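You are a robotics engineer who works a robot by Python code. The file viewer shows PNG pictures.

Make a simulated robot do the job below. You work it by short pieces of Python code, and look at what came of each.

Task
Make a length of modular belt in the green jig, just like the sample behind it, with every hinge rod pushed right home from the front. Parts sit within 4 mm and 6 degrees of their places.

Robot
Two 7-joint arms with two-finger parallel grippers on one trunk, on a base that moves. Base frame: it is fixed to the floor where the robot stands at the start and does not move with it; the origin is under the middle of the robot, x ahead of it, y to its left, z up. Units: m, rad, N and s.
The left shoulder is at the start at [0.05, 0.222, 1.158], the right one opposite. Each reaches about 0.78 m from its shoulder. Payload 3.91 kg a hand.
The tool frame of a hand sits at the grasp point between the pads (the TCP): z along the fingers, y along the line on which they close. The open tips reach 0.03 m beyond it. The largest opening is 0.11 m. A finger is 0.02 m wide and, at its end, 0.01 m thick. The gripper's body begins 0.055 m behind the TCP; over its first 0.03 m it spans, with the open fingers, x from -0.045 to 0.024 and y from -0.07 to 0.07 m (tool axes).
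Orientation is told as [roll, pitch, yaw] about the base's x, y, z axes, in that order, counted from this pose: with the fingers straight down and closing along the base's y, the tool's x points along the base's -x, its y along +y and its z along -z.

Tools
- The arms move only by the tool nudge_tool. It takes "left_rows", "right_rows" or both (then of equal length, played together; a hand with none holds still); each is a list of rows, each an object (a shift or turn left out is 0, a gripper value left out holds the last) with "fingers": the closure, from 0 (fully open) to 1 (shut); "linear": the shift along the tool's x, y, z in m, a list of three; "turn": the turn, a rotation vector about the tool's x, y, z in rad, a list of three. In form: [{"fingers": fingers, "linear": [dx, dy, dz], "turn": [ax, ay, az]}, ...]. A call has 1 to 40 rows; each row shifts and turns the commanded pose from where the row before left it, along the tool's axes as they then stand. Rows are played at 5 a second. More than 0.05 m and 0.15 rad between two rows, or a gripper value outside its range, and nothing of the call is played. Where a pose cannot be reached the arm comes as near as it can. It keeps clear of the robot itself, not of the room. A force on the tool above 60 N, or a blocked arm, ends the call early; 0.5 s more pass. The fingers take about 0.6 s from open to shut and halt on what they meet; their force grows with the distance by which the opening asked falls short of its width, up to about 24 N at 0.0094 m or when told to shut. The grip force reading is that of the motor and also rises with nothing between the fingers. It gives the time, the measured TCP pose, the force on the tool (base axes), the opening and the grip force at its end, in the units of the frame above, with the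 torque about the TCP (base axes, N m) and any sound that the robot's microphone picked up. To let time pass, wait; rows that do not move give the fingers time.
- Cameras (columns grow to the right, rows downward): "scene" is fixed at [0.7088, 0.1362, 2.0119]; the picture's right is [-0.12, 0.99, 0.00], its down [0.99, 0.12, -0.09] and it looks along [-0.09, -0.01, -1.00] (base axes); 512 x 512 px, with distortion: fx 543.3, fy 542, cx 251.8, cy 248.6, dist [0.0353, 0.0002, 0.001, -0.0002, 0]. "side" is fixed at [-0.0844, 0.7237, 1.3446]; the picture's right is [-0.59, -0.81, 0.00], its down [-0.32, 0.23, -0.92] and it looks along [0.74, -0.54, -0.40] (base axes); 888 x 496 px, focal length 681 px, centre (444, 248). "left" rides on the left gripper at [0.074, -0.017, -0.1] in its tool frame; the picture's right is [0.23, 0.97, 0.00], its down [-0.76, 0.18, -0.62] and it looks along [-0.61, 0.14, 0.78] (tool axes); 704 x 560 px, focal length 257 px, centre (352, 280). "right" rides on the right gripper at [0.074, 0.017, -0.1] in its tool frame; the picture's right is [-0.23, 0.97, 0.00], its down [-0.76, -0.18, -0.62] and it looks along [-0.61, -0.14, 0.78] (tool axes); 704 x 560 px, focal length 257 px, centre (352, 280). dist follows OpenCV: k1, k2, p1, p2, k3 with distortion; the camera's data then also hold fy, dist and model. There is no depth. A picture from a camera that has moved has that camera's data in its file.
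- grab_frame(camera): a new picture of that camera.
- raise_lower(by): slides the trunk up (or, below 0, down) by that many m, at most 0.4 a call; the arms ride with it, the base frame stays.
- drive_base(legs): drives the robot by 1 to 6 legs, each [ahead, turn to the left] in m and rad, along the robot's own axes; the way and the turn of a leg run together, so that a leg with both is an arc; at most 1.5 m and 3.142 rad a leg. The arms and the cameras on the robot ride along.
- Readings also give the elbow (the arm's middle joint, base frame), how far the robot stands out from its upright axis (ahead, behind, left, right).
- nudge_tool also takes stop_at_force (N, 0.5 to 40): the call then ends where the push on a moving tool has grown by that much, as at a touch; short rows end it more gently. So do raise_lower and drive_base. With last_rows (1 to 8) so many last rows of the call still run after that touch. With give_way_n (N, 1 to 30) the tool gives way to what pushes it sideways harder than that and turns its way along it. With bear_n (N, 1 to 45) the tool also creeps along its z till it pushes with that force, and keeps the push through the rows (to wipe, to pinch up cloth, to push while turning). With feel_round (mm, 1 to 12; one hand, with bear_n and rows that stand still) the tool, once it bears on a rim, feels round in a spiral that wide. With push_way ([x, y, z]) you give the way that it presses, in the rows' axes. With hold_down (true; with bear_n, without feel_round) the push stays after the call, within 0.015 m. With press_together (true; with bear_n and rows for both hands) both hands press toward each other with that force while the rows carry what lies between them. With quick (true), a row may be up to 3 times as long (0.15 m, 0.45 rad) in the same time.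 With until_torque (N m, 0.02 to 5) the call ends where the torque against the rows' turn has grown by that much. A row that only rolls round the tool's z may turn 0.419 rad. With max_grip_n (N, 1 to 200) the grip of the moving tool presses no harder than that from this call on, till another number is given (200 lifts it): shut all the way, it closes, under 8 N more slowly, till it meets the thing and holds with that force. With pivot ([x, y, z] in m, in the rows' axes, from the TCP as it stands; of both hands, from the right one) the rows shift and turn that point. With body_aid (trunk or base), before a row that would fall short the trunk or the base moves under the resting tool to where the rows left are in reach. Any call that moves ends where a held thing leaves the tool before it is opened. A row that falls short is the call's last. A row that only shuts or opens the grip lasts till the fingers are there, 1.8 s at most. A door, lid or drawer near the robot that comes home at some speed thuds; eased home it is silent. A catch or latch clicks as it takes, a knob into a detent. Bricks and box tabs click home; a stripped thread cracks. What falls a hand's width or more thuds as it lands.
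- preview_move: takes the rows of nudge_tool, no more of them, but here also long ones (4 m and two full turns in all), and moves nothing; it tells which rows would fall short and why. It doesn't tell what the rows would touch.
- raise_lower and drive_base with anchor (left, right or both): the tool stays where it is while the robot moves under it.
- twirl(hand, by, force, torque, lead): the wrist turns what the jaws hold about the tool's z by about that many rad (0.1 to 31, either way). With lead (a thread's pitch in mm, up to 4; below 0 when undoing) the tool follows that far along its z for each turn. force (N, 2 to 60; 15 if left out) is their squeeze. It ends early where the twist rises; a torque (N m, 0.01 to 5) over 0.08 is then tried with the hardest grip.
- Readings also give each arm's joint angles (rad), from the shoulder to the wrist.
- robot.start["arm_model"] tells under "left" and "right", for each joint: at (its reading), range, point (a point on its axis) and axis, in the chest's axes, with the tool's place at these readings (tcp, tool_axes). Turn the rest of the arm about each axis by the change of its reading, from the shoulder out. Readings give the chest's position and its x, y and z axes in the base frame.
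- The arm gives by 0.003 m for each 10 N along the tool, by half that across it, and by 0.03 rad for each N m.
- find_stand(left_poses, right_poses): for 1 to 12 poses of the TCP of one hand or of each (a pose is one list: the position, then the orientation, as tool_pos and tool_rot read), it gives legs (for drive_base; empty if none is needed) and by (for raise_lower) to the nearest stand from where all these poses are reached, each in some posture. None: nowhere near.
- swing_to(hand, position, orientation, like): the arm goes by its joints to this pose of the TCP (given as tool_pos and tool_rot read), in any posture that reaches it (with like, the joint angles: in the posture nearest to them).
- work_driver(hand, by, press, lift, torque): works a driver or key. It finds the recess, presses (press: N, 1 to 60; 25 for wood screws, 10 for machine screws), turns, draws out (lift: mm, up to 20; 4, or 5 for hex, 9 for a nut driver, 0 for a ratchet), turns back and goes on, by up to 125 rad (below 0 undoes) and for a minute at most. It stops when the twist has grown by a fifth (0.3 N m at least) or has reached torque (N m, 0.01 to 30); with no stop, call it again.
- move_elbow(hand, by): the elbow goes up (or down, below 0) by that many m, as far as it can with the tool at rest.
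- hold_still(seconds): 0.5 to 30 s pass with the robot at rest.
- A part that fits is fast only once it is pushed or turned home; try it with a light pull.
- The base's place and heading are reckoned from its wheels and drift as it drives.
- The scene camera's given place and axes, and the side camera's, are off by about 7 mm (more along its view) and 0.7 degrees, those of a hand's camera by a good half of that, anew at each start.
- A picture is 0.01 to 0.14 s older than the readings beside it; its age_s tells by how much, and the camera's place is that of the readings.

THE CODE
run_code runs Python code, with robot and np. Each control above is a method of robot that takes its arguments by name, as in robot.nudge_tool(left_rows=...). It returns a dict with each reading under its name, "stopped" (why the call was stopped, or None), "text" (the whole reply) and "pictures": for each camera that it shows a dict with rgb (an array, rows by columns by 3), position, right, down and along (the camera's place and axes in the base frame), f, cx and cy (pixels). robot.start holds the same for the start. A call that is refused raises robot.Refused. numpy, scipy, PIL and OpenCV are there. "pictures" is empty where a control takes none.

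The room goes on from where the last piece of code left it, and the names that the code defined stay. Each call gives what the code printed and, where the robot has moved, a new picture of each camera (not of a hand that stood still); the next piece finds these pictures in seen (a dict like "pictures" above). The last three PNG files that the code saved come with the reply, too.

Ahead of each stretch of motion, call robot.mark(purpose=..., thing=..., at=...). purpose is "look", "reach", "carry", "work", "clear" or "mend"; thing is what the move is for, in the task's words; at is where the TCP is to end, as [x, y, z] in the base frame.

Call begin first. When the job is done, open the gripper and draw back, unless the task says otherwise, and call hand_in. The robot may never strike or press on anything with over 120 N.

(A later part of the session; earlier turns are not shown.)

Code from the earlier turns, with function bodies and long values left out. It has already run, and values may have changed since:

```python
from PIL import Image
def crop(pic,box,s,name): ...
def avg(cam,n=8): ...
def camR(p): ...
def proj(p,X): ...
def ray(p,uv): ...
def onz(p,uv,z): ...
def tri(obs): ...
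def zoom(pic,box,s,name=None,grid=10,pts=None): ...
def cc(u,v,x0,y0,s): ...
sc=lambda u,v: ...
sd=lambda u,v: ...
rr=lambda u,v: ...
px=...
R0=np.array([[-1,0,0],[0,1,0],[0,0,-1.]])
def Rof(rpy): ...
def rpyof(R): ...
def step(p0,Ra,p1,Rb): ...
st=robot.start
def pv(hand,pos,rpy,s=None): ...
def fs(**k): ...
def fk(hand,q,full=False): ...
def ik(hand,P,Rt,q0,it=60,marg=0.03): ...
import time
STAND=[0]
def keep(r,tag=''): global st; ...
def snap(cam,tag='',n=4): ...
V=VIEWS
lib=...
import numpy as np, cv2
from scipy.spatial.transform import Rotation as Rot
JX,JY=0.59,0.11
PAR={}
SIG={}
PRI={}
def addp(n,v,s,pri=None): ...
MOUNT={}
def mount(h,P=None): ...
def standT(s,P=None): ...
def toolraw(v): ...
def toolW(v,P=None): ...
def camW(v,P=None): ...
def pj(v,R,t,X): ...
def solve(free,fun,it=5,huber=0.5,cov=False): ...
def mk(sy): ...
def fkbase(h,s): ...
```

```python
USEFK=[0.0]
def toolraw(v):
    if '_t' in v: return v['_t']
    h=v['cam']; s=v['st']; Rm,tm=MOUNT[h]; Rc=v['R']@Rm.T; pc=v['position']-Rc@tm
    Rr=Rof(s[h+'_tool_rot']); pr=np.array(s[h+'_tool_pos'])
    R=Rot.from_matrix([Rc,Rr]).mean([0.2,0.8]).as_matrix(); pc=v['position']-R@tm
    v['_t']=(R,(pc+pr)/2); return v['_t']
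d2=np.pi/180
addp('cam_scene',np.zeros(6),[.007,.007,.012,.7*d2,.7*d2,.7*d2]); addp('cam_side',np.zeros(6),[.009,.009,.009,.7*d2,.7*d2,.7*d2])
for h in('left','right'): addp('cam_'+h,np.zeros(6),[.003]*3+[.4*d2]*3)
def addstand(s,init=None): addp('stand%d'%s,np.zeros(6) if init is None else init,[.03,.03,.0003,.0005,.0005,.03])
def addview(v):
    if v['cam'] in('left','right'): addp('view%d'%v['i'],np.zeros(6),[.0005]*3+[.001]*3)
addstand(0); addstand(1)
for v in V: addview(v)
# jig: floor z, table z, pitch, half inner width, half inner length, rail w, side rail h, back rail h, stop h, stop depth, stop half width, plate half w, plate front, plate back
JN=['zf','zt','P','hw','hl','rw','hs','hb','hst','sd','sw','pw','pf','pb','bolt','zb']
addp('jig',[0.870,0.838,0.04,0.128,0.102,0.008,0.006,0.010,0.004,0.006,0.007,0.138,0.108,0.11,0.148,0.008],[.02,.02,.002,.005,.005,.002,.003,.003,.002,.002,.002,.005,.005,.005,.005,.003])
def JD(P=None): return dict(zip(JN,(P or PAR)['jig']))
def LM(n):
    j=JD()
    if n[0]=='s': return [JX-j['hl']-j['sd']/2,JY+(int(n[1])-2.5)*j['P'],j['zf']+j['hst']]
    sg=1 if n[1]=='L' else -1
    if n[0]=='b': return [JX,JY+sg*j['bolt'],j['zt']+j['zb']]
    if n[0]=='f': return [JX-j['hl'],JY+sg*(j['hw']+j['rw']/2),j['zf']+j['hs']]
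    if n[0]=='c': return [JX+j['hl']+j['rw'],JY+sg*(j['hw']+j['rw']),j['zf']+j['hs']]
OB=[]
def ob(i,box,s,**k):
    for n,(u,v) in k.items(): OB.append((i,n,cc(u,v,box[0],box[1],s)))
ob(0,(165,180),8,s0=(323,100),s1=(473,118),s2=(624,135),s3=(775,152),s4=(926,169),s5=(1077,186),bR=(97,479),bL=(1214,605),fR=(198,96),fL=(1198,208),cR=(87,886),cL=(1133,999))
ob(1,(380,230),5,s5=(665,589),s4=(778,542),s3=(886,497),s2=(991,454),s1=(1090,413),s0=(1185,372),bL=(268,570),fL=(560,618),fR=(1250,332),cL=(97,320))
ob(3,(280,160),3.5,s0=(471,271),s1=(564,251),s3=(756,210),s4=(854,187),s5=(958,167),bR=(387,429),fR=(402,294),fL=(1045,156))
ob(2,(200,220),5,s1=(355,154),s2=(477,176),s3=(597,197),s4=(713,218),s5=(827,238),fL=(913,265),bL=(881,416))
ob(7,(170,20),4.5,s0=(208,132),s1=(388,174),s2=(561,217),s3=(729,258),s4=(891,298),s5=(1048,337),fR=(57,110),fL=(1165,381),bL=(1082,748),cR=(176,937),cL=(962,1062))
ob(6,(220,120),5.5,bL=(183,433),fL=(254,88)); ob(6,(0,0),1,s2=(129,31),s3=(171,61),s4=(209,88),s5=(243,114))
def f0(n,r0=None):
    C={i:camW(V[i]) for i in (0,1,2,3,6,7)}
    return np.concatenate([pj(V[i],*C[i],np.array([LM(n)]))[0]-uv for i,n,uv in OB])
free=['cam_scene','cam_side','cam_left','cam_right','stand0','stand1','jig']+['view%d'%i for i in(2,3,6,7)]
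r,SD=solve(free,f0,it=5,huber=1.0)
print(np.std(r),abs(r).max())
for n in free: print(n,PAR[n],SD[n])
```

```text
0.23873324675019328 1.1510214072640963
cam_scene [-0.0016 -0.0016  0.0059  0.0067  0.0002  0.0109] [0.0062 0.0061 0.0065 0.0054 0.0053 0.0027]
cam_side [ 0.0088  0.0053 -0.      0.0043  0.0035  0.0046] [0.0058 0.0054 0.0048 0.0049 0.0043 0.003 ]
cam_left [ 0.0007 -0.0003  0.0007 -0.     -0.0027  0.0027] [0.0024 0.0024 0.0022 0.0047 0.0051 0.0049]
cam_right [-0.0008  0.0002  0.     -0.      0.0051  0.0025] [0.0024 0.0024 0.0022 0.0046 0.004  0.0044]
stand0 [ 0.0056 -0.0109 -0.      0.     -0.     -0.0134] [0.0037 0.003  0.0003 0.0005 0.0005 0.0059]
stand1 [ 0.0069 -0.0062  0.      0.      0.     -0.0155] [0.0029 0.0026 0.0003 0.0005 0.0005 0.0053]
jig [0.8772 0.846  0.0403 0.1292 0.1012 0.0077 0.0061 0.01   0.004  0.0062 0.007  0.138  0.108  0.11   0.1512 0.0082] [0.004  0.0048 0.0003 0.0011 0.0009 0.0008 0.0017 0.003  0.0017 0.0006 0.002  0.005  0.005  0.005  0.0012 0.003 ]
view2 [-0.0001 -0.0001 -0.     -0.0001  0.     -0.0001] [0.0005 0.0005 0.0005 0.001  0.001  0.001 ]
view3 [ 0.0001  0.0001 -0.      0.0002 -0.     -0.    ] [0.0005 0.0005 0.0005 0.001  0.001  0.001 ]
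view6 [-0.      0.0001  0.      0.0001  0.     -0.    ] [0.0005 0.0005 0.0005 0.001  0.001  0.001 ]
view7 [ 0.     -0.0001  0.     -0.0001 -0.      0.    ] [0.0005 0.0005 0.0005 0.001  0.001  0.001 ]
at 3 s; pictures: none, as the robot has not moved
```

```python
lib2=r'''
from scipy.ndimage import map_coordinates
from scipy.spatial import cKDTree
MN=['U','H','B','g','e','T','F']
KIND=dict(y=(1,0),g=(2,0),b=(3,0),k=(2,1),w=(3,1))
def boxedges(lo,hi,top_only=False):
    (x0,y0,z0),(x1,y1,z1)=lo,hi; E=[]
    c=[(x0,y0),(x1,y0),(x1,y1),(x0,y1)]
    for i in range(4):
        a,b=c[i],c[(i+1)%4]; E.append([(*a,z1),(*b,z1)])
        if not top_only: E.append([(*a,z0),(*a,z1)])
    return E
def geom(kind,P=None):
    """edges (E,2,3), limb side (E), limb radius (E), boxes, cylinders along x"""
    P=P or PAR; j=JD(P); E=[];L=[];RR=[];BX=[];CY=[]
    def e(a,b,l=0,r=0): E.append([a,b]); L.append(l); RR.append(r)
    if kind=='J':
        zf=j['zf']; hl,hw,rw=j['hl'],j['hw'],j['rw']
        bs=[((-hl,hw,zf),(hl+rw,hw+rw,zf+j['hs'])),((-hl,-hw-rw,zf),(hl+rw,-hw,zf+j['hs'])),((hl,-hw,zf),(hl+rw,hw,zf+j['hb']))]
        bs+=[((-hl-j['sd'],(i-2.5)*j['P']-j['sw'],zf),(-hl,(i-2.5)*j['P']+j['sw'],zf+j['hst'])) for i in range(6)]
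        for lo,hi in bs:
            BX.append((lo,hi))
            for a,b in boxedges(lo,hi,True): e(a,b)
        pl=((-j['pf'],-j['pw'],j['zt']),(j['pb'],j['pw'],zf)); BX.append(pl)
        for a,b in boxedges(*pl): e(a,b)
        e((-j['pf'],-j['pw'],j['zt']),(-j['pf'],j['pw'],j['zt']))
    elif kind=='r':
        Lr,rr,hr,hh,tl=P['rod']   # shank length, radius, head radius, head length, tip length; origin under the head, along +x
        e((0.002,0,0),(Lr-tl,0,0),2,rr); e((0.002,0,0),(Lr-tl,0,0),3,rr); e((-hh,0,0),(0,0,0),2,hr); e((-hh,0,0),(0,0,0),3,hr)
        for x in(0,-hh):
            for a in np.arange(0,6.28,np.pi/6):
                c=np.array([x,hr*np.cos(a),hr*np.sin(a)]); t=np.array([0,-np.sin(a),np.cos(a)])*hr*0.25; e(c-t,c+t)
        CY+=[(0,Lr-tl,0,0,rr),(-hh,0,0,0,hr)]
    else:
        n,fl=KIND[kind]; U,H,B,g,en,T,F=P['mod']; r=H/2; p=j['P']/2; xe=n*U/2-en/2
        BX.append(((-xe,-B,0),(xe,B,H)))
        ks=[]
        for i in range(2*n):
            s=1 if i%2==0 else -1; a=-n*U/2+i*U/2+g/2; b=a+U/2-g
            if i==0: a=-xe
            if i==2*n-1: b=xe
            ks.append((s,a,b)); BX.append(((a,min(s*B,s*p),0),(b,max(s*B,s*p),H))); CY.append((a,b,s*p,r,r))
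            e((a,s*p,r),(b,s*p,r),s,r)
            for x in(a,b):
                for z in(H,0): e((x,s*B,z),(x,s*p,z))
                for an in np.radians([-75,-45,-15,15,45,75]):
                    c=np.array([x,s*(p+r*np.cos(an)),r+r*np.sin(an)]); t=np.array([0,-s*np.sin(an),np.cos(an)])*r*0.26; e(c-t,c+t)
        for s in(1,-1):
            xs=[-xe]+[x for k in ks if k[0]==s for x in k[1:]]+[xe]
            for i,(a,b) in enumerate(zip(xs[::2],xs[1::2])):
                if (s==1 and i==0) or (s==-1 and i==n): continue
                for z in(H,0): e((a,s*B,z),(b,s*B,z))
            for z in(H,0): e((s*xe,-B,z),(s*xe,B,z))
            e((s*xe,s*B,0),(s*xe,s*B,H))
        if fl:
            bx=((-xe,-T/2,H),(xe,T/2,H+F)); BX.append(bx)
            for a,b in boxedges(*bx): e(a,b)
    return np.array(E,float),np.array(L),np.array(RR,float),np.array(BX,float).reshape(-1,2,3),np.array(CY,float).reshape(-1,5)
def hits(o,D,BX,CY,sh=0.00025):
    """segments from camera o to points o+D (local frame): blocked?"""
    h=np.zeros(len(D),bool); Dn=np.where(abs(D)<1e-9,1e-9,D)
    if len(BX):
        t0=(BX[None,:,0]+sh-o)/Dn[:,None]; t1=(BX[None,:,1]-sh-o)/Dn[:,None]
        a=np.minimum(t0,t1).max(2); b=np.maximum(t0,t1).min(2); h|=((a<b)&(a<1)&(b>0)).any(1)
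    for x0,x1,y,z,r in CY:
        oo=o[1:]-[y,z]; A=(D[:,1:]**2).sum(1)+1e-15; Bq=D[:,1:]@oo; dis=Bq**2-A*(oo@oo-(r-sh)**2); s=np.sqrt(np.maximum(dis,0))
        ta=(x0+sh-o[0])/Dn[:,0]; tb=(x1-sh-o[0])/Dn[:,0]
        a=np.maximum((-Bq-s)/A,np.minimum(ta,tb)); b=np.minimum((-Bq+s)/A,np.maximum(ta,tb)); h|=(dis>0)&(a<b)&(a<1)&(b>0)
    return h
# an object state is a parameter name 'o_<kind><id>_<n>' with base 't' (table), 'j' (jig floor), 'h' (in the hand), 'w' (world)
OBJ={}
def objT(n,v,P=None):
    P=P or PAR
    if n=='J': return np.eye(3),np.array([JX,JY,0])
    c=P[n]; b=OBJ[n]['base']; R=Rot.from_euler('xyz',c[3:]).as_matrix(); t=c[:3].copy()
    if b=='t': t[2]+=JD(P)['zt']
    if b=='j': t[2]+=JD(P)['zf']
    if b=='h':
        Rt,pt=toolW(v,P); Rt=Rt@R0; return Rt@R,pt+Rt@t
    return R,t
def kindof(n): return 'J' if n=='J' else OBJ[n]['kind']
def handboxes(w):
    B=[]
    for s in(1,-1):
        for hx,th,z0,z1 in[(0.0112,0.0115,-0.002,0.0312),(0.0135,0.021,-0.03,0.003),(0.017,0.03,-0.06,-0.025)]:
            y=sorted([s*(w/2-0.001),s*(w/2+th)]); B.append(((-hx,y[0],z0),(hx,y[1],z1)))
    B.append(((-0.05,-0.09,-0.09),(0.028,0.09,-0.0535)))
    return np.array(B)
def samples(v,names,sp=1.5,gap=2.2):
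    Rc,tc=camW(v); hand=v['cam'] in('left','right'); Hh,W=v['rgb'].shape[:2]
    allo=v['objs']; G={k:geom(k) for k in {kindof(n) for n in allo}}; T={n:objT(n,v) for n in allo}
    S=[]
    for n in allo:
        E,L,RR,_,_=G[kindof(n)]; R,t=T[n]; o=(tc-t)@R
        a=pj(v,Rc,tc,E[:,0]@R.T+t); b=pj(v,Rc,tc,E[:,1]@R.T+t); ln=np.linalg.norm(a-b,axis=1)
        if ((E[:,0]@R.T+t-tc)@Rc[:,2]).max()<0.03: continue
        k=np.clip((np.minimum(ln,900)/sp).astype(int),0,120); k[(k==0)&(ln>0.8)]=1
        ei=np.repeat(np.arange(len(E)),k)
        if not len(ei): continue
        tt=np.concatenate([(np.arange(m)+.5)/m for m in k if m]); X=E[ei,0]*(1-tt[:,None])+E[ei,1]*tt[:,None]
        off=np.zeros_like(X); ok=np.ones(len(X),bool); l=L[ei]; m=l!=0
        d=o-X; dd=np.hypot(d[:,1],d[:,2]); ph=np.arctan2(d[:,2],d[:,1]); al=np.arccos(np.clip(RR[ei]/np.maximum(dd,1e-6),0,1))
        an=np.where((l==1)|(l==2),ph-al,ph+al); off[m]=np.c_[0*an,np.cos(an),np.sin(an)][m]
        ok&=~((abs(l)==1)&(off[:,1]*l<0))
        Xw=(X+off*RR[ei][:,None])@R.T+t; dw=(E[ei,1]-E[ei,0])@R.T; dw/=np.linalg.norm(dw,axis=1)[:,None]+1e-12
        uv=pj(v,Rc,tc,Xw); tg=pj(v,Rc,tc,Xw+dw*1e-4)-uv; tg/=np.linalg.norm(tg,axis=1)[:,None]+1e-12
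        ok&=(uv[:,0]>4)&(uv[:,0]<W-5)&(uv[:,1]>4)&(uv[:,1]<Hh-5)&((Xw-tc)@Rc[:,2]>0.03)
        if ok.any(): S.append(dict(n=np.array([n]*len(ei),object)[ok],ei=ei[ok],tt=tt[ok],off=off[ok],Xw=Xw[ok],uv=uv[ok],tg=tg[ok]))
    if not S: return None
    S={k:np.concatenate([s[k] for s in S]) for k in S[0]}; vis=np.ones(len(S['ei']),bool)
    for n in allo:
        _,_,_,BX,CY=G[kindof(n)]; R,t=T[n]; i=np.where(vis)[0]; vis[i]&=~hits((tc-t)@R,(S['Xw'][i]-tc)@R,BX,CY)
    if hand:
        Rt,pt=toolW(v); w=v['st'][v['cam']+'_opening']; vis&=~hits((tc-pt)@Rt,(S['Xw']-tc)@Rt,handboxes(w),[],-0.0005)
    for x0,y0,x1,y1 in v.get('mask',[]): vis&=~((S['uv'][:,0]>x0)&(S['uv'][:,0]<x1)&(S['uv'][:,1]>y0)&(S['uv'][:,1]<y1))
    S={k:a[vis] for k,a in S.items()}; S['nr']=S['tg'][:,::-1]*[1,-1]
    amb=np.zeros(len(S['ei']),bool)
    if len(amb)>1:
        pr=cKDTree(S['uv']).query_pairs(gap+0.6,output_type='ndarray'); i,k=pr.T
        d=abs(((S['uv'][i]-S['uv'][k])*S['nr'][i]).sum(1)); par=abs((S['tg'][i]*S['tg'][k]).sum(1))
        bad=(d>0.45)&(d<gap)&(par>0.85); amb[i[bad]]=True; amb[k[bad]]=True
    S['use']=~amb&np.array([n in names for n in S['n']],bool)
    return S
def measure(v,names,rad=2.0,gap=2.2,thr=7):
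    S=samples(v,names,gap=gap)
    if S is None or not S['use'].any(): v['M']=None; return
    S={k:a[S['use']] for k,a in S.items()}
    if '_f' not in v: v['_f']=v['rgb'].astype(np.float32)
    ds=np.arange(-rad-1,rad+1.01,0.25); pr=0
    for tn in(-0.6,0.6):
        Q=S['uv'][:,None]+ds[None,:,None]*S['nr'][:,None]+tn*S['tg'][:,None]
        pr=pr+cv2.remap(v['_f'],Q[...,0].astype(np.float32),Q[...,1].astype(np.float32),cv2.INTER_CUBIC,borderMode=cv2.BORDER_REPLICATE)/2
    lum=pr.mean(2); g=np.linalg.norm(pr[:,6:]-pr[:,:-6],axis=2)/1.5; dg=ds[3:-3]
    loc=np.zeros_like(g,bool); loc[:,1:-1]=(g[:,1:-1]>=g[:,:-2])&(g[:,1:-1]>g[:,2:])
    sco=np.where(loc,g*np.exp(-(dg/(rad*0.9))**2/2),0); k=sco.argmax(1); I=np.arange(len(k)); k=np.clip(k,1,len(dg)-2)
    a,b,c=g[I,k-1],g[I,k],g[I,k+1]; d=dg[k]+0.25*np.clip(0.5*(a-c)/np.minimum(a-2*b+c,-1e-6),-1,1)
    ok=(sco.max(1)>0)&(b>thr)
    M={k_:a_[ok] for k_,a_ in S.items()}; M['m']=(S['uv']+d[:,None]*S['nr'])[ok]; M['w']=np.clip(b[ok]/25,0.3,1)
    M['grp']={n:np.where(M['n']==n)[0] for n in set(M['n'])}; v['M']=M if ok.any() else None
_GC={}
def geomc(kind):
    key=(kind,PAR['jig'].tobytes(),PAR['mod'].tobytes(),PAR['rod'].tobytes())
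    if key not in _GC:
        if len(_GC)>300: _GC.clear()
        _GC[key]=geom(kind)
    return _GC[key]
def vres(v,only=None,r0=None):
    M=v['M']; Rc,tc=camW(v); r=np.zeros(len(M['ei'])) if r0 is None else r0.copy()
    for n,i in M['grp'].items():
        if only and n!=only: continue
        E,L,RR,_,_=geomc(kindof(n)); R,t=objT(n,v); ei=M['ei'][i]; tt=M['tt'][i][:,None]
        X=(E[ei,0]*(1-tt)+E[ei,1]*tt+M['off'][i]*RR[ei][:,None])@R.T+t
        r[i]=((pj(v,Rc,tc,X)-M['m'][i])*M['nr'][i]).sum(1)*M['w'][i]
    return r
def efun(vs):
    vs=[v for v in vs if v.get('M') is not None]; of=np.cumsum([0]+[len(v['M']['ei']) for v in vs])
    def fun(n,r0=None):
        if n is None: return np.concatenate([vres(v) for v in vs])
        r=r0.copy()
        for k,v in enumerate(vs):
            s=slice(of[k],of[k+1])
            if n.startswith('o_'):
                if n in v['M']['grp']: r[s]=vres(v,n,r0[s])
            elif n in('jig','mod','rod') or n=='cam_'+v['cam'] or n=='view%d'%v['i'] or (n=='stand%d'%v['stand'] and v['cam'] in('left','right')): r[s]=vres(v)
        return r
    return fun
def overlay(v,box,s,name=None,dots=True):
    im=zoom(v,box,s,grid=0); S=samples(v,v['objs'],sp=2.0)
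    if S is not None:
        for (u,w),us in zip(S['uv'],S['use']):
            cv2.circle(im,(int((u-box[0]+.5)*s*8-4),int((w-box[1]+.5)*s*8-4)),8,(255,0,255) if us else (0,255,255),-1,cv2.LINE_AA,3)
    if name: Image.fromarray(im).save(name)
    return im
CUR={}; NST={}
def newstate(part,base,val,sig):
    NST[part]=NST.get(part,-1)+1; n='o_%s_%d'%(part,NST[part]); OBJ[n]=dict(kind=part[0],base=base,part=part); addp(n,val,sig); CUR[part]=n; return n
def unproj(v,uv,z):
    Rc,tc=camW(v); p=dict(v); p.update(position=tc,right=Rc[:,0],down=Rc[:,1],along=Rc[:,2]); return onz(p,np.array(uv,float)+0.5,z)
'''
open('lib2.py','w').write(lib2); exec(lib2)
addp('mod',[0.04,0.014,0.012,0.002,0.001,0.005,0.035],[.001,.002,.002,.002,.002,.002,.01])
addp('rod',[0.2,0.003,0.006,0.012,0.01],[.005,.001,.002,.003,0])
# initial poses by colour blobs in the scene picture: brute-force yaw
img=V[0]['rgb'].astype(float); zt=JD()['zt']
tab=np.array([150,115,72.])
def init_part(k,uv):
    X=unproj(V[0],[uv],zt+0.012)[0]; BX=geom(k[0])[3]; n=KIND[k[0]][0]
    gx,gy=np.meshgrid(np.arange(-n*.02-.008,n*.02+.008,.002),np.arange(-.035,.0351,.002)); g=np.c_[gx.ravel(),gy.ravel()]
    ins=np.zeros(len(g),bool)
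    for lo,hi in BX:
        lo=lo.copy();hi=hi.copy()
        if hi[1]>0.019: hi[1]+=.006
        if lo[1]<-0.019: lo[1]-=.006
        ins|=(g>=lo[:2]).all(1)&(g<=hi[:2]).all(1)
    ch=img/(img.sum(2,keepdims=True)+1); fg=np.clip(np.linalg.norm(ch-tab/tab.sum(),axis=2)/0.09,0,1)
    best=(-1e9,); Rc,tc=camW(V[0])
    for a in np.radians(np.arange(-90,90,3)):
        Q=g@np.array([[np.cos(a),np.sin(a)],[-np.sin(a),np.cos(a)]]); u0=pj(V[0],Rc,tc,np.c_[Q+X[:2],np.full(len(g),X[2])])
        for du in range(-3,4):
            for dv in range(-3,4):
                f=fg[(u0[:,1]+dv+.5).astype(int),(u0[:,0]+du+.5).astype(int)]; s=f[ins].mean()-f[~ins].mean()
                if s>best[0]: best=(s,a,du,dv)
    X=unproj(V[0],[np.array(uv)+best[2:]],zt+0.012)[0]; return [X[0],X[1],0,0,0,best[1]]
for k,uv in px.items():
    c=init_part(k,uv); newstate(k,'t',c,[.01,.01,0,0,0,.2]); print(k,np.round(c,3))
for v in V: v['objs']=['J']+list(CUR.values())
overlay(V[0],(60,170,430,470),3.6,'a.png'); overlay(V[7],(0,0,620,330),2.4,'b.png')
```

```text
yA [0.499 0.333 0.    0.    0.    0.052]
yB [0.623 0.428 0.    0.    0.    0.209]
yC [ 0.865  0.4    0.     0.     0.    -1.152]
yD [0.964 0.433 0.    0.    0.    1.466]
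yE [ 0.668 -0.103  0.     0.     0.     0.785]
yF [ 0.972 -0.081  0.     0.     0.     0.262]
kL [ 0.54   0.438  0.     0.     0.    -0.052]
kR [ 0.513 -0.159  0.     0.     0.    -1.466]
wA [ 0.611  0.348  0.     0.     0.    -0.105]
wB [ 0.774  0.352  0.     0.     0.    -1.466]
bA [ 0.673 -0.208  0.     0.     0.     0.314]
bB [ 0.802 -0.083  0.     0.     0.    -1.518]
gA [0.854 0.303 0.    0.    0.    1.518]
gB [ 0.966  0.347  0.     0.     0.    -1.361]
gC [ 0.8   -0.204  0.     0.     0.    -0.105]
gD [ 0.909 -0.15   0.     0.     0.    -1.571]
at 3 s; pictures: a.png, b.png
```

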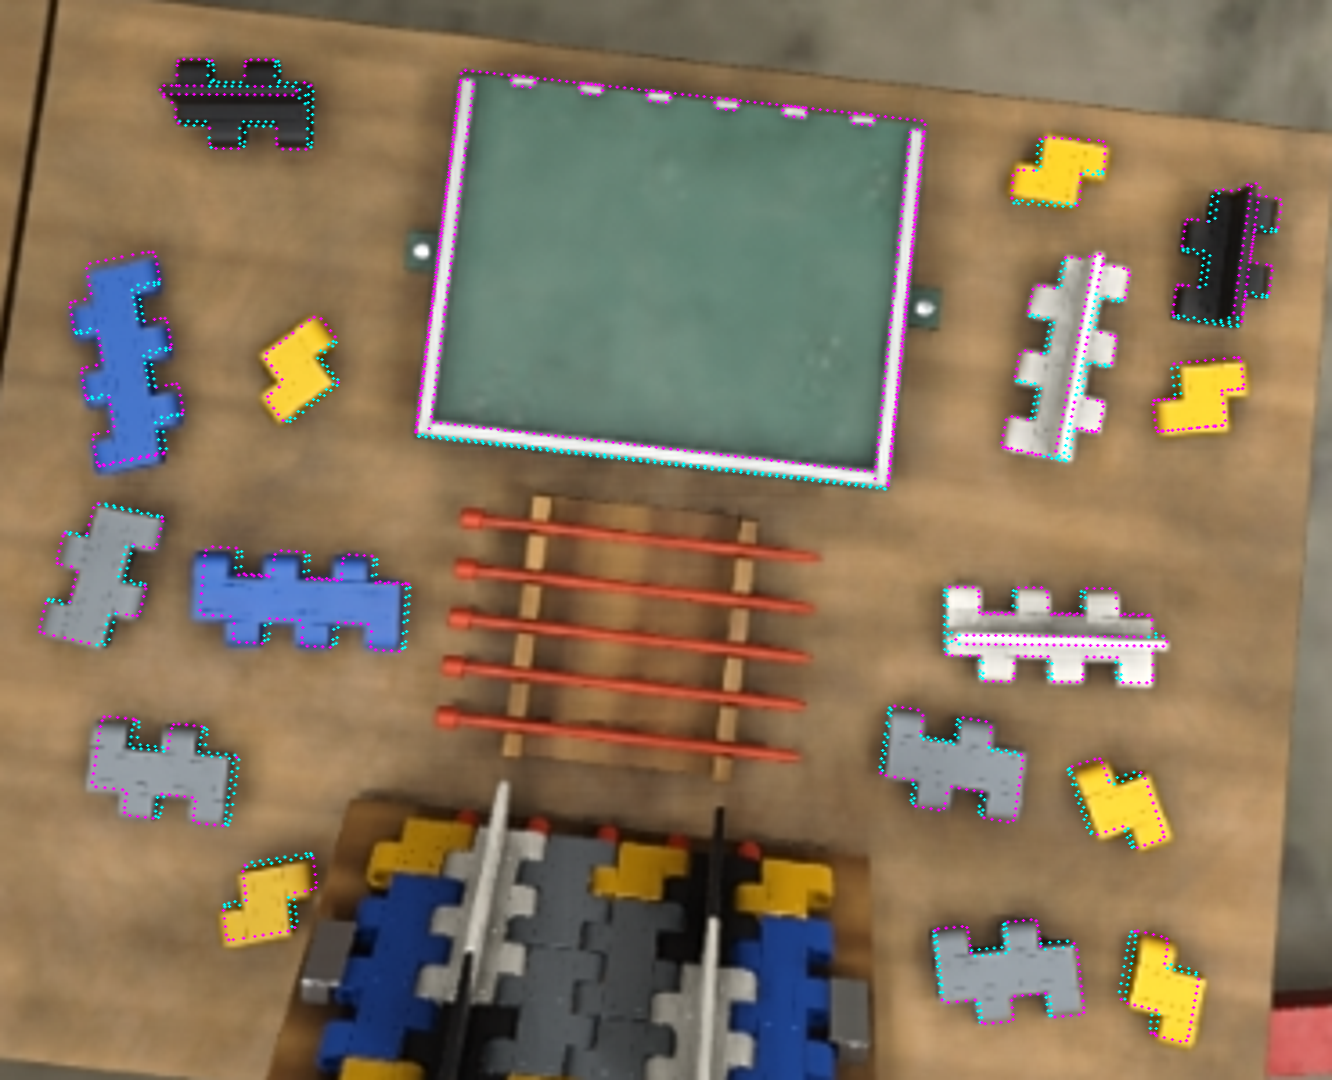

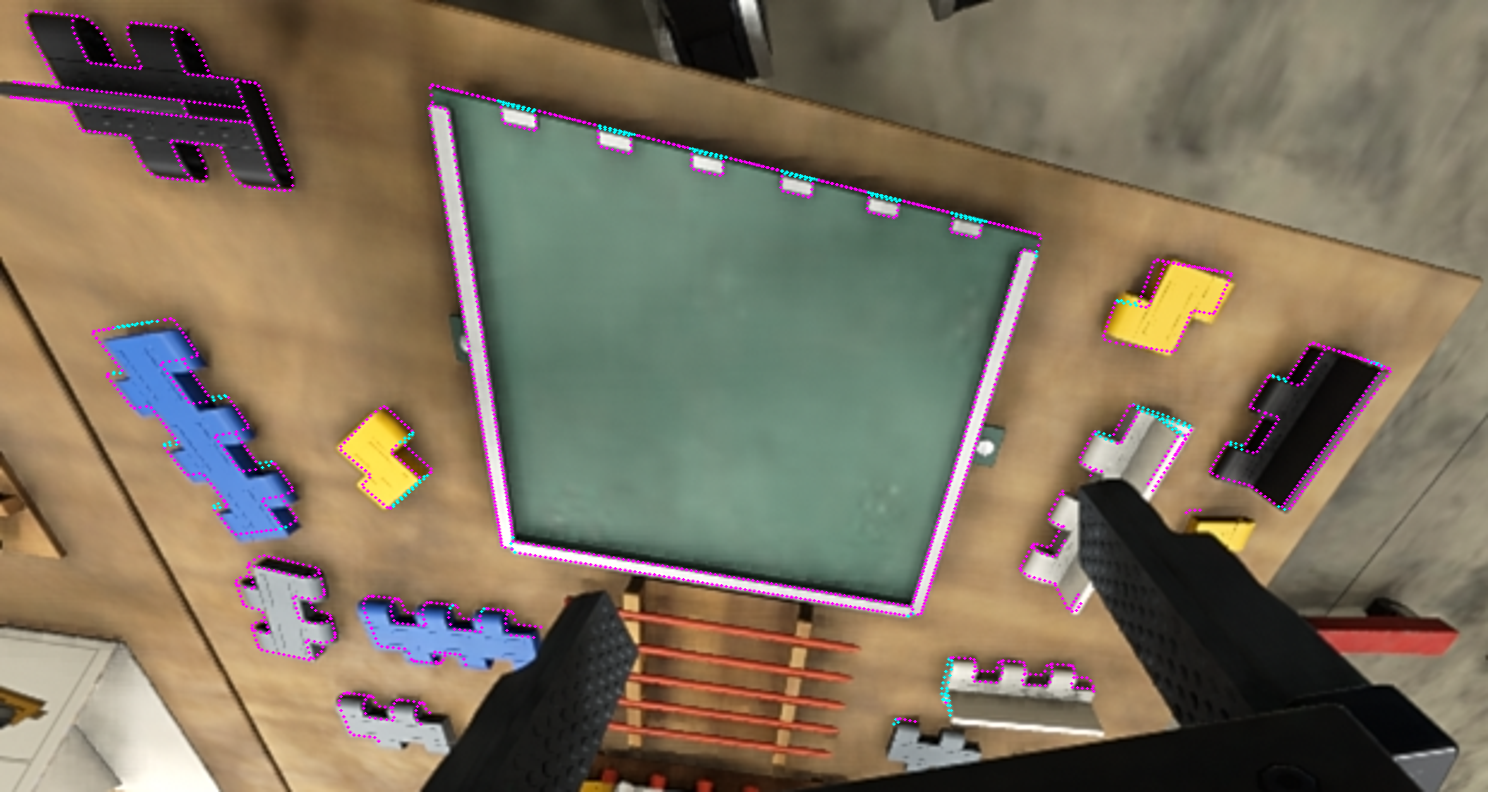

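```python
hd=[sc(446,523),sc(440,571),sc(435,618),sc(429,664),sc(423,711)]; tp=[sc(776,561),sc(771,608),sc(766,656),sc(760,701),sc(756,749)]
zr=tri([(dict(V[i],position=camW(V[i])[1],right=camW(V[i])[0][:,0],down=camW(V[i])[0][:,1],along=camW(V[i])[0][:,2]),uv+0.5) for i,uv in[(0,sc(446,523)),(1,sd(597,120))]]); print(zr)
for i in range(5):
    a=unproj(V[0],[hd[i]],zr[0][2])[0]; b=unproj(V[0],[tp[i]],zr[0][2])[0]; d=(b-a); L=np.linalg.norm(d); d/=L
    newstate('r%d'%i,'w',np.r_[a+d*0.006,0,0,np.arctan2(d[1],d[0])],[.005,.005,.005,0,.005,.03]); print(a,b,L)
for v in V: v['objs']=['J']+list(CUR.values())
V[1]['mask']=[(440,190,480,228)]
for i in(2,6): V[i]['mask']=[(0,215,120,360)]
for i in(3,7): V[i]['mask']=[(655,55,704,145)]
BA=[V[i] for i in(0,1,2,3,6,7)]
def runba(vs,free,sched=((3,3.0),(2,2.5),(1.5,2.2),(1.2,2.0)),names=None):
    for rad,gap in sched:
        for v in vs: measure(v,names or v['objs'],rad,gap)
        r,SD=solve(free,efun(vs),it=1,huber=0.25*rad)
    print('n',len(r),'mad',np.median(abs(r)).round(3)); return SD
t=time.time()
runba(BA,list(CUR.values()),sched=((3.5,2.2),(3,2.2),(2,2.2)))
free=['cam_scene','cam_side','cam_left','cam_right','stand0','stand1','jig','mod','rod']+['view%d'%i for i in(2,3,6,7)]+list(CUR.values())
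SD=runba(BA,free,sched=((2.5,2.2),(2,2.2),(1.5,2.2),(1.2,2.2)))
for n in free: print(n,PAR[n],SD[n])
print(time.time()-t, {k:round(x,4) for k,x in JD().items()})
overlay(V[1],(180,190,720,450),2.8,'a.png'); overlay(V[7],(0,0,620,330),2.4,'b.png')
```

```text
(array([0.7442, 0.0109, 0.8711]), [array([0.4, 0.4]), array([ 0.6, -0. ])])
[0.7435 0.01   0.8711] [0.7439 0.2144 0.8711] 0.20435869893755587
[0.773  0.01   0.8711] [0.7726 0.2143 0.8711] 0.20431393999331257
[0.8016 0.0105 0.8711] [0.8018 0.2143 0.8711] 0.20379101114351697
[0.8295 0.0104 0.8711] [0.829  0.2135 0.8711] 0.20315043345232844
[0.8579 0.0103 0.8711] [0.8578 0.2141 0.8711] 0.20382334897549031
n 11767 mad 0.365
n 10344 mad 0.149
cam_scene [ 0.0037 -0.0067  0.0063  0.0106  0.005   0.0099] [0.0021 0.0017 0.0039 0.0018 0.0015 0.0004]
cam_side [ 0.0172  0.0095 -0.0022  0.0052  0.0122  0.0019] [0.0025 0.0024 0.0018 0.0003 0.0004 0.0002]
cam_left [ 0.0013 -0.0009  0.0014 -0.0026 -0.0032  0.    ] [0.0022 0.0022 0.0017 0.0013 0.0031 0.0037]
cam_right [-0.0014  0.0008 -0.0009  0.0012  0.0018  0.0029] [0.0022 0.0022 0.0016 0.0011 0.003  0.0037]
stand0 [ 0.0062 -0.0104  0.     -0.0001  0.0001 -0.0159] [0.0025 0.0027 0.0003 0.0005 0.0005 0.0048]
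stand1 [ 0.0072 -0.006  -0.      0.0001 -0.     -0.012 ] [0.0023 0.0023 0.0003 0.0005 0.0005 0.0048]
jig [0.8766 0.848  0.0403 0.129  0.1014 0.0079 0.0078 0.0129 0.006  0.0045 0.0068 0.138  0.1059 0.1105 0.148  0.008 ] [0.0017 0.0018 0.0002 0.0005 0.0004 0.0001 0.0001 0.0002 0.0002 0.0001 0.0001 0.0005 0.0004 0.0007 0.005  0.003 ]
mod [0.0402 0.0134 0.0125 0.0006 0.001  0.0047 0.0352] [0.0002 0.0001 0.0001 0.0001 0.0001 0.0001 0.0002]
rod [0.2    0.0016 0.0058 0.0111 0.01  ] [0.005  0.0001 0.0001 0.0003 0.    ]
view2 [ 0.0001 -0.0002  0.     -0.0004 -0.     -0.0002] [0.0004 0.0004 0.0004 0.0008 0.0009 0.0009]
view3 [-0.0001  0.0002  0.0001 -0.0001  0.0003  0.0002] [0.0004 0.0004 0.0004 0.0008 0.0009 0.0009]
view6 [-0.0002  0.0001 -0.0001  0.0003  0.0001  0.0002] [0.0004 0.0004 0.0004 0.0009 0.0009 0.0009]
view7 [ 0.0002 -0.0001 -0.      0.0003 -0.0002 -0.0003] [0.0004 0.0004 0.0004 0.0008 0.0009 0.0009]
o_yA_0 [ 0.5001  0.3331  0.      0.      0.     -0.0918] [0.0004 0.0009 0.     0.     0.     0.0038]
o_yB_0 [0.626  0.4298 0.     0.     0.     0.1784] [0.0002 0.0012 0.     0.     0.     0.0063]
o_yC_0 [ 0.8661  0.4033  0.      0.      0.     -1.1175] [0.0011 0.0011 0.     0.     0.     0.011 ]
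o_yD_0 [0.9661 0.4363 0.     0.     0.     1.447 ] [0.0015 0.0013 0.     0.     0.     0.0118]
o_yE_0 [ 0.6694 -0.1049  0.      0.      0.      0.7503] [0.0003 0.0008 0.     0.     0.     0.0066]
o_yF_0 [ 0.9751 -0.081   0.      0.      0.      0.2805] [0.0015 0.0008 0.     0.     0.     0.0186]
o_kL_0 [ 0.5415  0.4366  0.      0.      0.     -0.0391] [0.0002 0.0012 0.     0.     0.     0.0017]
o_kR_0 [ 0.5135 -0.1581  0.      0.      0.     -1.4598] [0.0003 0.001  0.     0.     0.     0.0013]
o_wA_0 [ 0.6114  0.3483  0.      0.      0.     -0.0877] [0.0001 0.0009 0.     0.     0.     0.0012]
o_wB_0 [ 0.7743  0.352   0.      0.      0.     -1.4982] [0.0007 0.0009 0.     0.     0.     0.0025]
o_bA_0 [ 0.6785 -0.2055  0.      0.      0.      0.2967] [0.0004 0.0012 0.     0.     0.     0.0024]
o_bB_0 [ 0.8036 -0.0867  0.      0.      0.     -1.4926] [0.0008 0.0008 0.     0.     0.     0.0026]
o_gA_0 [0.8532 0.3042 0.     0.     0.     1.5545] [0.001  0.0008 0.     0.     0.     0.0083]
o_gB_0 [ 0.9652  0.3446  0.      0.      0.     -1.3616] [0.0015 0.0009 0.     0.     0.     0.0066]
o_gC_0 [ 0.8017 -0.201   0.      0.      0.     -0.1258] [0.0008 0.0012 0.     0.     0.     0.0046]
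o_gD_0 [ 0.9087 -0.152   0.      0.      0.     -1.5344] [0.0012 0.001  0.     0.     0.     0.0068]
o_r0_0 [ 0.7434  0.0161  0.8707  0.     -0.0026  1.5796] [0.0007 0.0006 0.0017 0.     0.0034 0.0045]
o_r1_0 [ 0.7725  0.017   0.8724  0.     -0.0006  1.5533] [0.0009 0.0006 0.0018 0.     0.0044 0.0086]
o_r2_0 [0.8023 0.0155 0.8703 0.     0.0008 1.5833] [0.001  0.0006 0.0018 0.     0.0047 0.0097]
o_r3_0 [ 0.8295  0.0159  0.8709  0.     -0.0028  1.5571] [0.0011 0.0007 0.0018 0.     0.0044 0.0091]
o_r4_0 [ 0.8577  0.0167  0.8713  0.     -0.0012  1.5537] [0.0011 0.0007 0.0018 0.     0.0044 0.0095]
15.586096286773682 {'zf': np.float64(0.8766), 'zt': np.float64(0.848), 'P': np.float64(0.0403), 'hw': np.float64(0.129), 'hl': np.float64(0.1014), 'rw': np.float64(0.0079), 'hs': np.float64(0.0078), 'hb': np.float64(0.0129), 'hst': np.float64(0.006), 'sd': np.float64(0.0045), 'sw': np.float64(0.0068), 'pw': np.float64(0.138), 'pf': np.float64(0.1059), 'pb': np.float64(0.1105), 'bolt': np.float64(0.148), 'zb': np.float64(0.008)}
at 3 s; pictures: a.png, b.png
```

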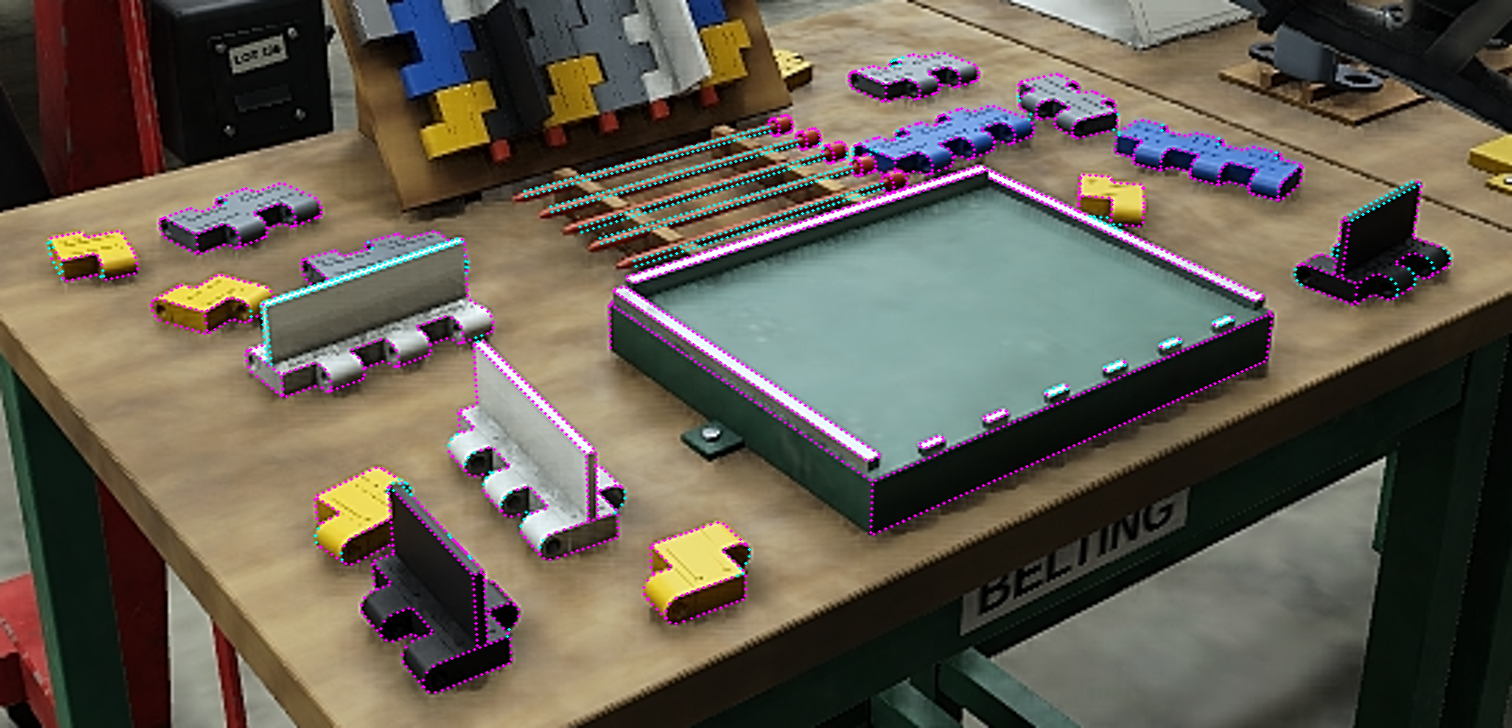

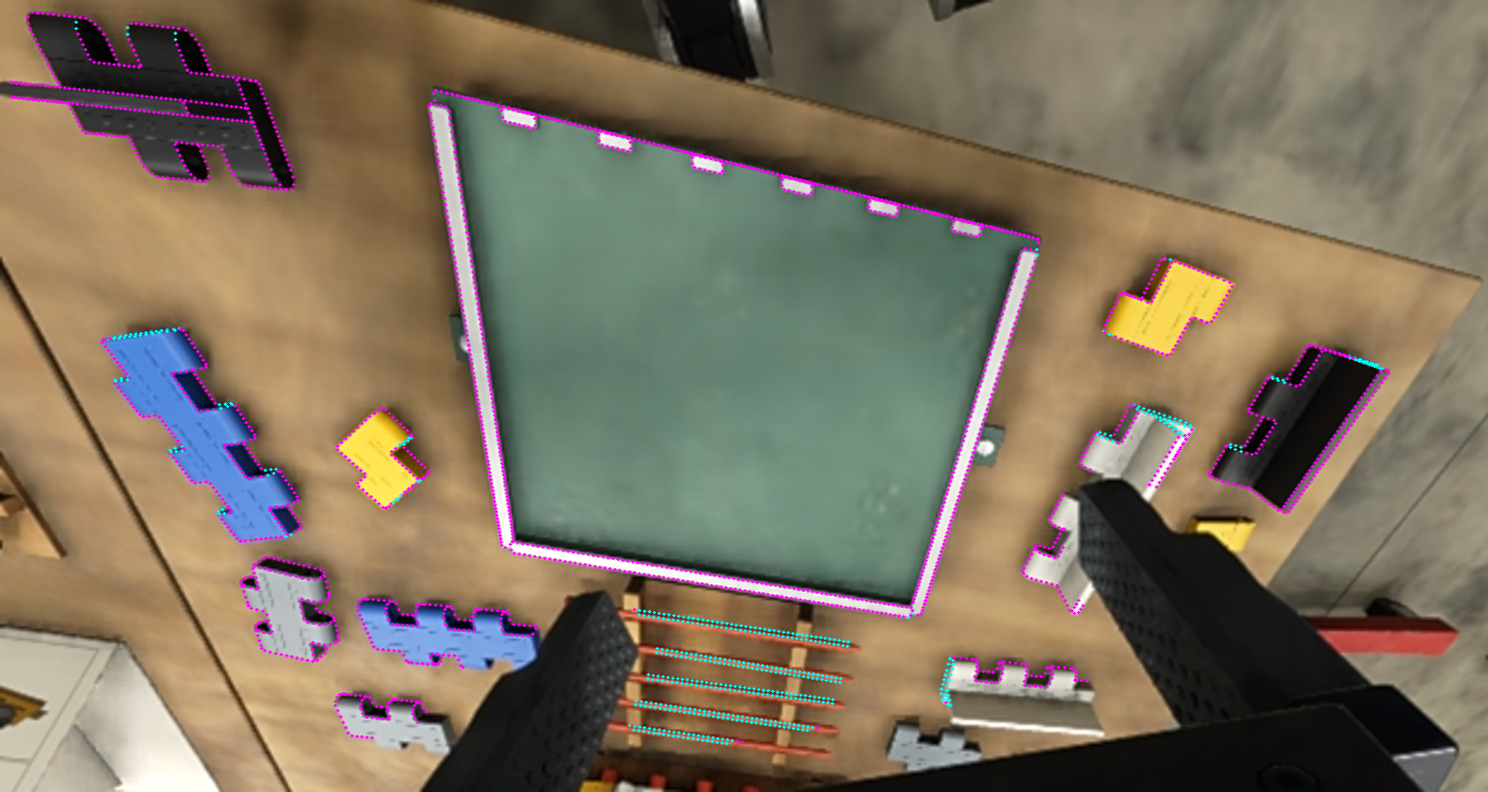

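```python
lib3=r'''
def odo(p6):
    Rs,ts=standT(STAND[0]); return Rs.T@(np.array(p6[:3],float)-ts), Rs.T@Rof(p6[3:])
def nowraw(h): return np.array(st[h+'_tool_pos']),Rof(st[h+'_tool_rot'])
CMD={}
def cur6(h,yawnear=None):
    p,R=CMD.get(h) or nowraw(h); Rs,ts=standT(STAND[0]); e=rpyof(Rs@R)
    if yawnear is not None: e[2]+=2*np.pi*np.round((yawnear-e[2])/(2*np.pi))
    return np.r_[Rs@p+ts,e]
def P6(x,y,z,yaw,roll=0,pitch=0): return np.array([x,y,z,roll,pitch,yaw],float)
def path(wps,vmax=0.044,wmax=0.135,blend=0.06,acc=0.016,n=None):
    W=np.array(wps,float); sc_=np.array([1,1,1]+[vmax/wmax]*3)
    def dist(a,b): d=(b-a)*sc_; return max(np.linalg.norm(d[:3]),np.linalg.norm(d[3:]))
    pts=[W[0]]
    for i in range(1,len(W)-1):
        a,b,c=W[i-1:i+2]; la,lc=dist(a,b),dist(b,c)
        fa=min(blend/max(la,1e-9),0.5 if i>1 else 0.6); fc=min(blend/max(lc,1e-9),0.5 if i<len(W)-2 else 0.6)
        A=b+(a-b)*fa; C=b+(c-b)*fc
        pts+=[(1-t)**2*A+2*t*(1-t)*b+t*t*C for t in np.linspace(0,1,12)]
    pts.append(W[-1]); pts=np.array(pts); s=np.r_[0,np.cumsum([dist(a,b) for a,b in zip(pts,pts[1:])])]; L=s[-1]
    for N in range(n or 1,80):
        k=np.arange(N); sp=np.minimum(vmax,acc*np.minimum(k+0.8,N-k-0.3))
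        if sp.sum()>=L: break
    ss=np.cumsum(sp)/sp.sum()*L
    return np.array([[np.interp(x,s,pts[:,j]) for j in range(6)] for x in ss])
def rowsfor(h,poses,open_=None,frac=(0.15,0.7)):
    p,R=CMD.get(h) or nowraw(h); rows=[]; N=len(poses); w0=1-st[h+'_opening']/0.11
    for i,q in enumerate(poses):
        p1,R1=odo(q); row=step(p,R,p1,R1); p,R=p1,R1
        if open_ is not None and (i+1)/N>=frac[0]:
            row['fingers']=float(np.clip(1-open_/0.11,0,1))
        rows.append(row)
    return rows,(p,R)
def brief(r,hs=('left','right')):
    s='t %.1f stop=%s'%(r['time_s'],r['stopped'])
    for h in hs:
        Rs,ts=standT(STAND[0]); p=Rs@np.array(r[h+'_tool_pos'])+ts; e=rpyof(Rs@Rof(r[h+'_tool_rot']))
        s+='\n %s W%s rpy%s F%s T%s open %.4f grip %.1f q%s elbow%s'%(h,p.round(4),e.round(3),r[h+'_wrist_force'],r[h+'_ft_torque'],r[h+'_opening'],r[h+'_grasp_force'],np.round(r[h+'_joint angles'],2),np.round(r[h+'_elbow'],2))
    known=('time_s','left_','right_','trunk travel','robot x','stands out','chest')
    ex=[l for l in r['text'].split('\n') if not l.startswith(known)]
    print(s,*(['\n  ']+ex if ex else []))
def plan(h,wps,open_=None,frac=(0.15,),**k):
    wps=[np.array(w,float) for w in wps]; c=cur6(h,wps[0][5]); return rowsfor(h,path([c]+wps,**k),open_,frac)
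def play(h,rows,end,check=True,quiet=False,**kw):
    if check:
        t=robot.preview_move(**{h+'_rows':rows})['text']
        if 'every row is in reach' not in t: raise RuntimeError(t)
    r=keep(robot.nudge_tool(**{h+'_rows':rows},**kw))
    CMD[h]=None if r['stopped'] else end
    if not quiet: brief(r,[h])
    return r
def go(h,wps,open_=None,frac=(0.15,),pk={},**kw):
    rows,end=plan(h,wps,open_,frac,**pk); return play(h,rows,end,**kw)
def mark(purpose,thing,p): robot.mark(purpose=purpose,thing=thing,at=[round(float(x),4) for x in odo(np.r_[p[:3],0,0,0])[0]])
def look(h,tag='',n=4):
    v=snap(h,tag,n); v['R']=camR(v); addview(v); v['objs']=['J']+[n for p,n in CUR.items() if OBJ[n]['base']!='h' or OBJ[n]['hand']==h]; return v
def simq(h,poses,q=None,base=None):
    s=st; C=np.array(s['chest axes']).T; c=np.array(s['chest position']); q=np.array(s[h+'_joint angles']) if q is None else q; out=[]
    for p6 in poses:
        p,R=odo(p6); q,ok=ik(h,C.T@(p-c),C.T@R,q); out.append((q,ok))
    return out
def partpose(k): c=PAR[CUR[k]]; return c[:2].copy(),c[5]
def rz(a): return np.array([[np.cos(a),-np.sin(a)],[np.sin(a),np.cos(a)]])
'''
open('lib3.py','w').write(lib3); exec(lib3)
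PAR['rod'][:]=PRI['rod']; 
c,a=partpose('bB')
g=c+rz(a)@[0.010,-0.0245]      # knuckle 3 on the near side
print(g,a+np.pi/2)
hov=P6(*g,0.925,a+np.pi/2)
rows,end=plan('right',[P6(*g,0.98,a+np.pi/2),hov],open_=0.029)
print(len(rows),robot.preview_move(right_rows=rows)['text'])
for q,ok in simq('right',[hov,P6(0.60,0.186,0.92,np.pi/2),P6(0.67,-0.18,0.89,np.pi/2+0.3),P6(0.58,0.034,0.92,np.pi/2)]): print(q.round(2),ok)
mark('reach','blue module',P6(*g,0.883,0))
r=play('right',rows,end)
v=look('right','hover bB'); overlay(v,(0,0,704,400),2,'a.png')
```

```text
[ 0.78   -0.0986] 0.07815918089848872
12 every row is in reach
[ 1.21  1.2  -1.25  1.68 -1.7   1.57 -2.34] True
[ 1.29  0.43 -1.41  1.86 -1.81  1.68 -2.9 ] True
[ 1.91  1.15 -2.54  2.42 -2.21  1.25 -2.97] False
[ 1.96  0.86 -2.2   2.34 -1.61  1.17 -2.88] True
t 5.6 stop=None
 right W[ 0.7786 -0.0986  0.9269] rpy[ 0.002 -0.004  0.079] F[-0.1, -0.2, 0.5] T[-0.01, 0.01, 0.01] open 0.0290 grip 0.1 q[ 1.47  1.22 -1.57  1.7  -1.62  1.48 -2.32] elbow[ 0.58 -0.3   1.14] 
   right joints allow a turn about the tool's z of: [5.236, -0.698]
at 6 s; pictures: scene, right, side, a.png
```

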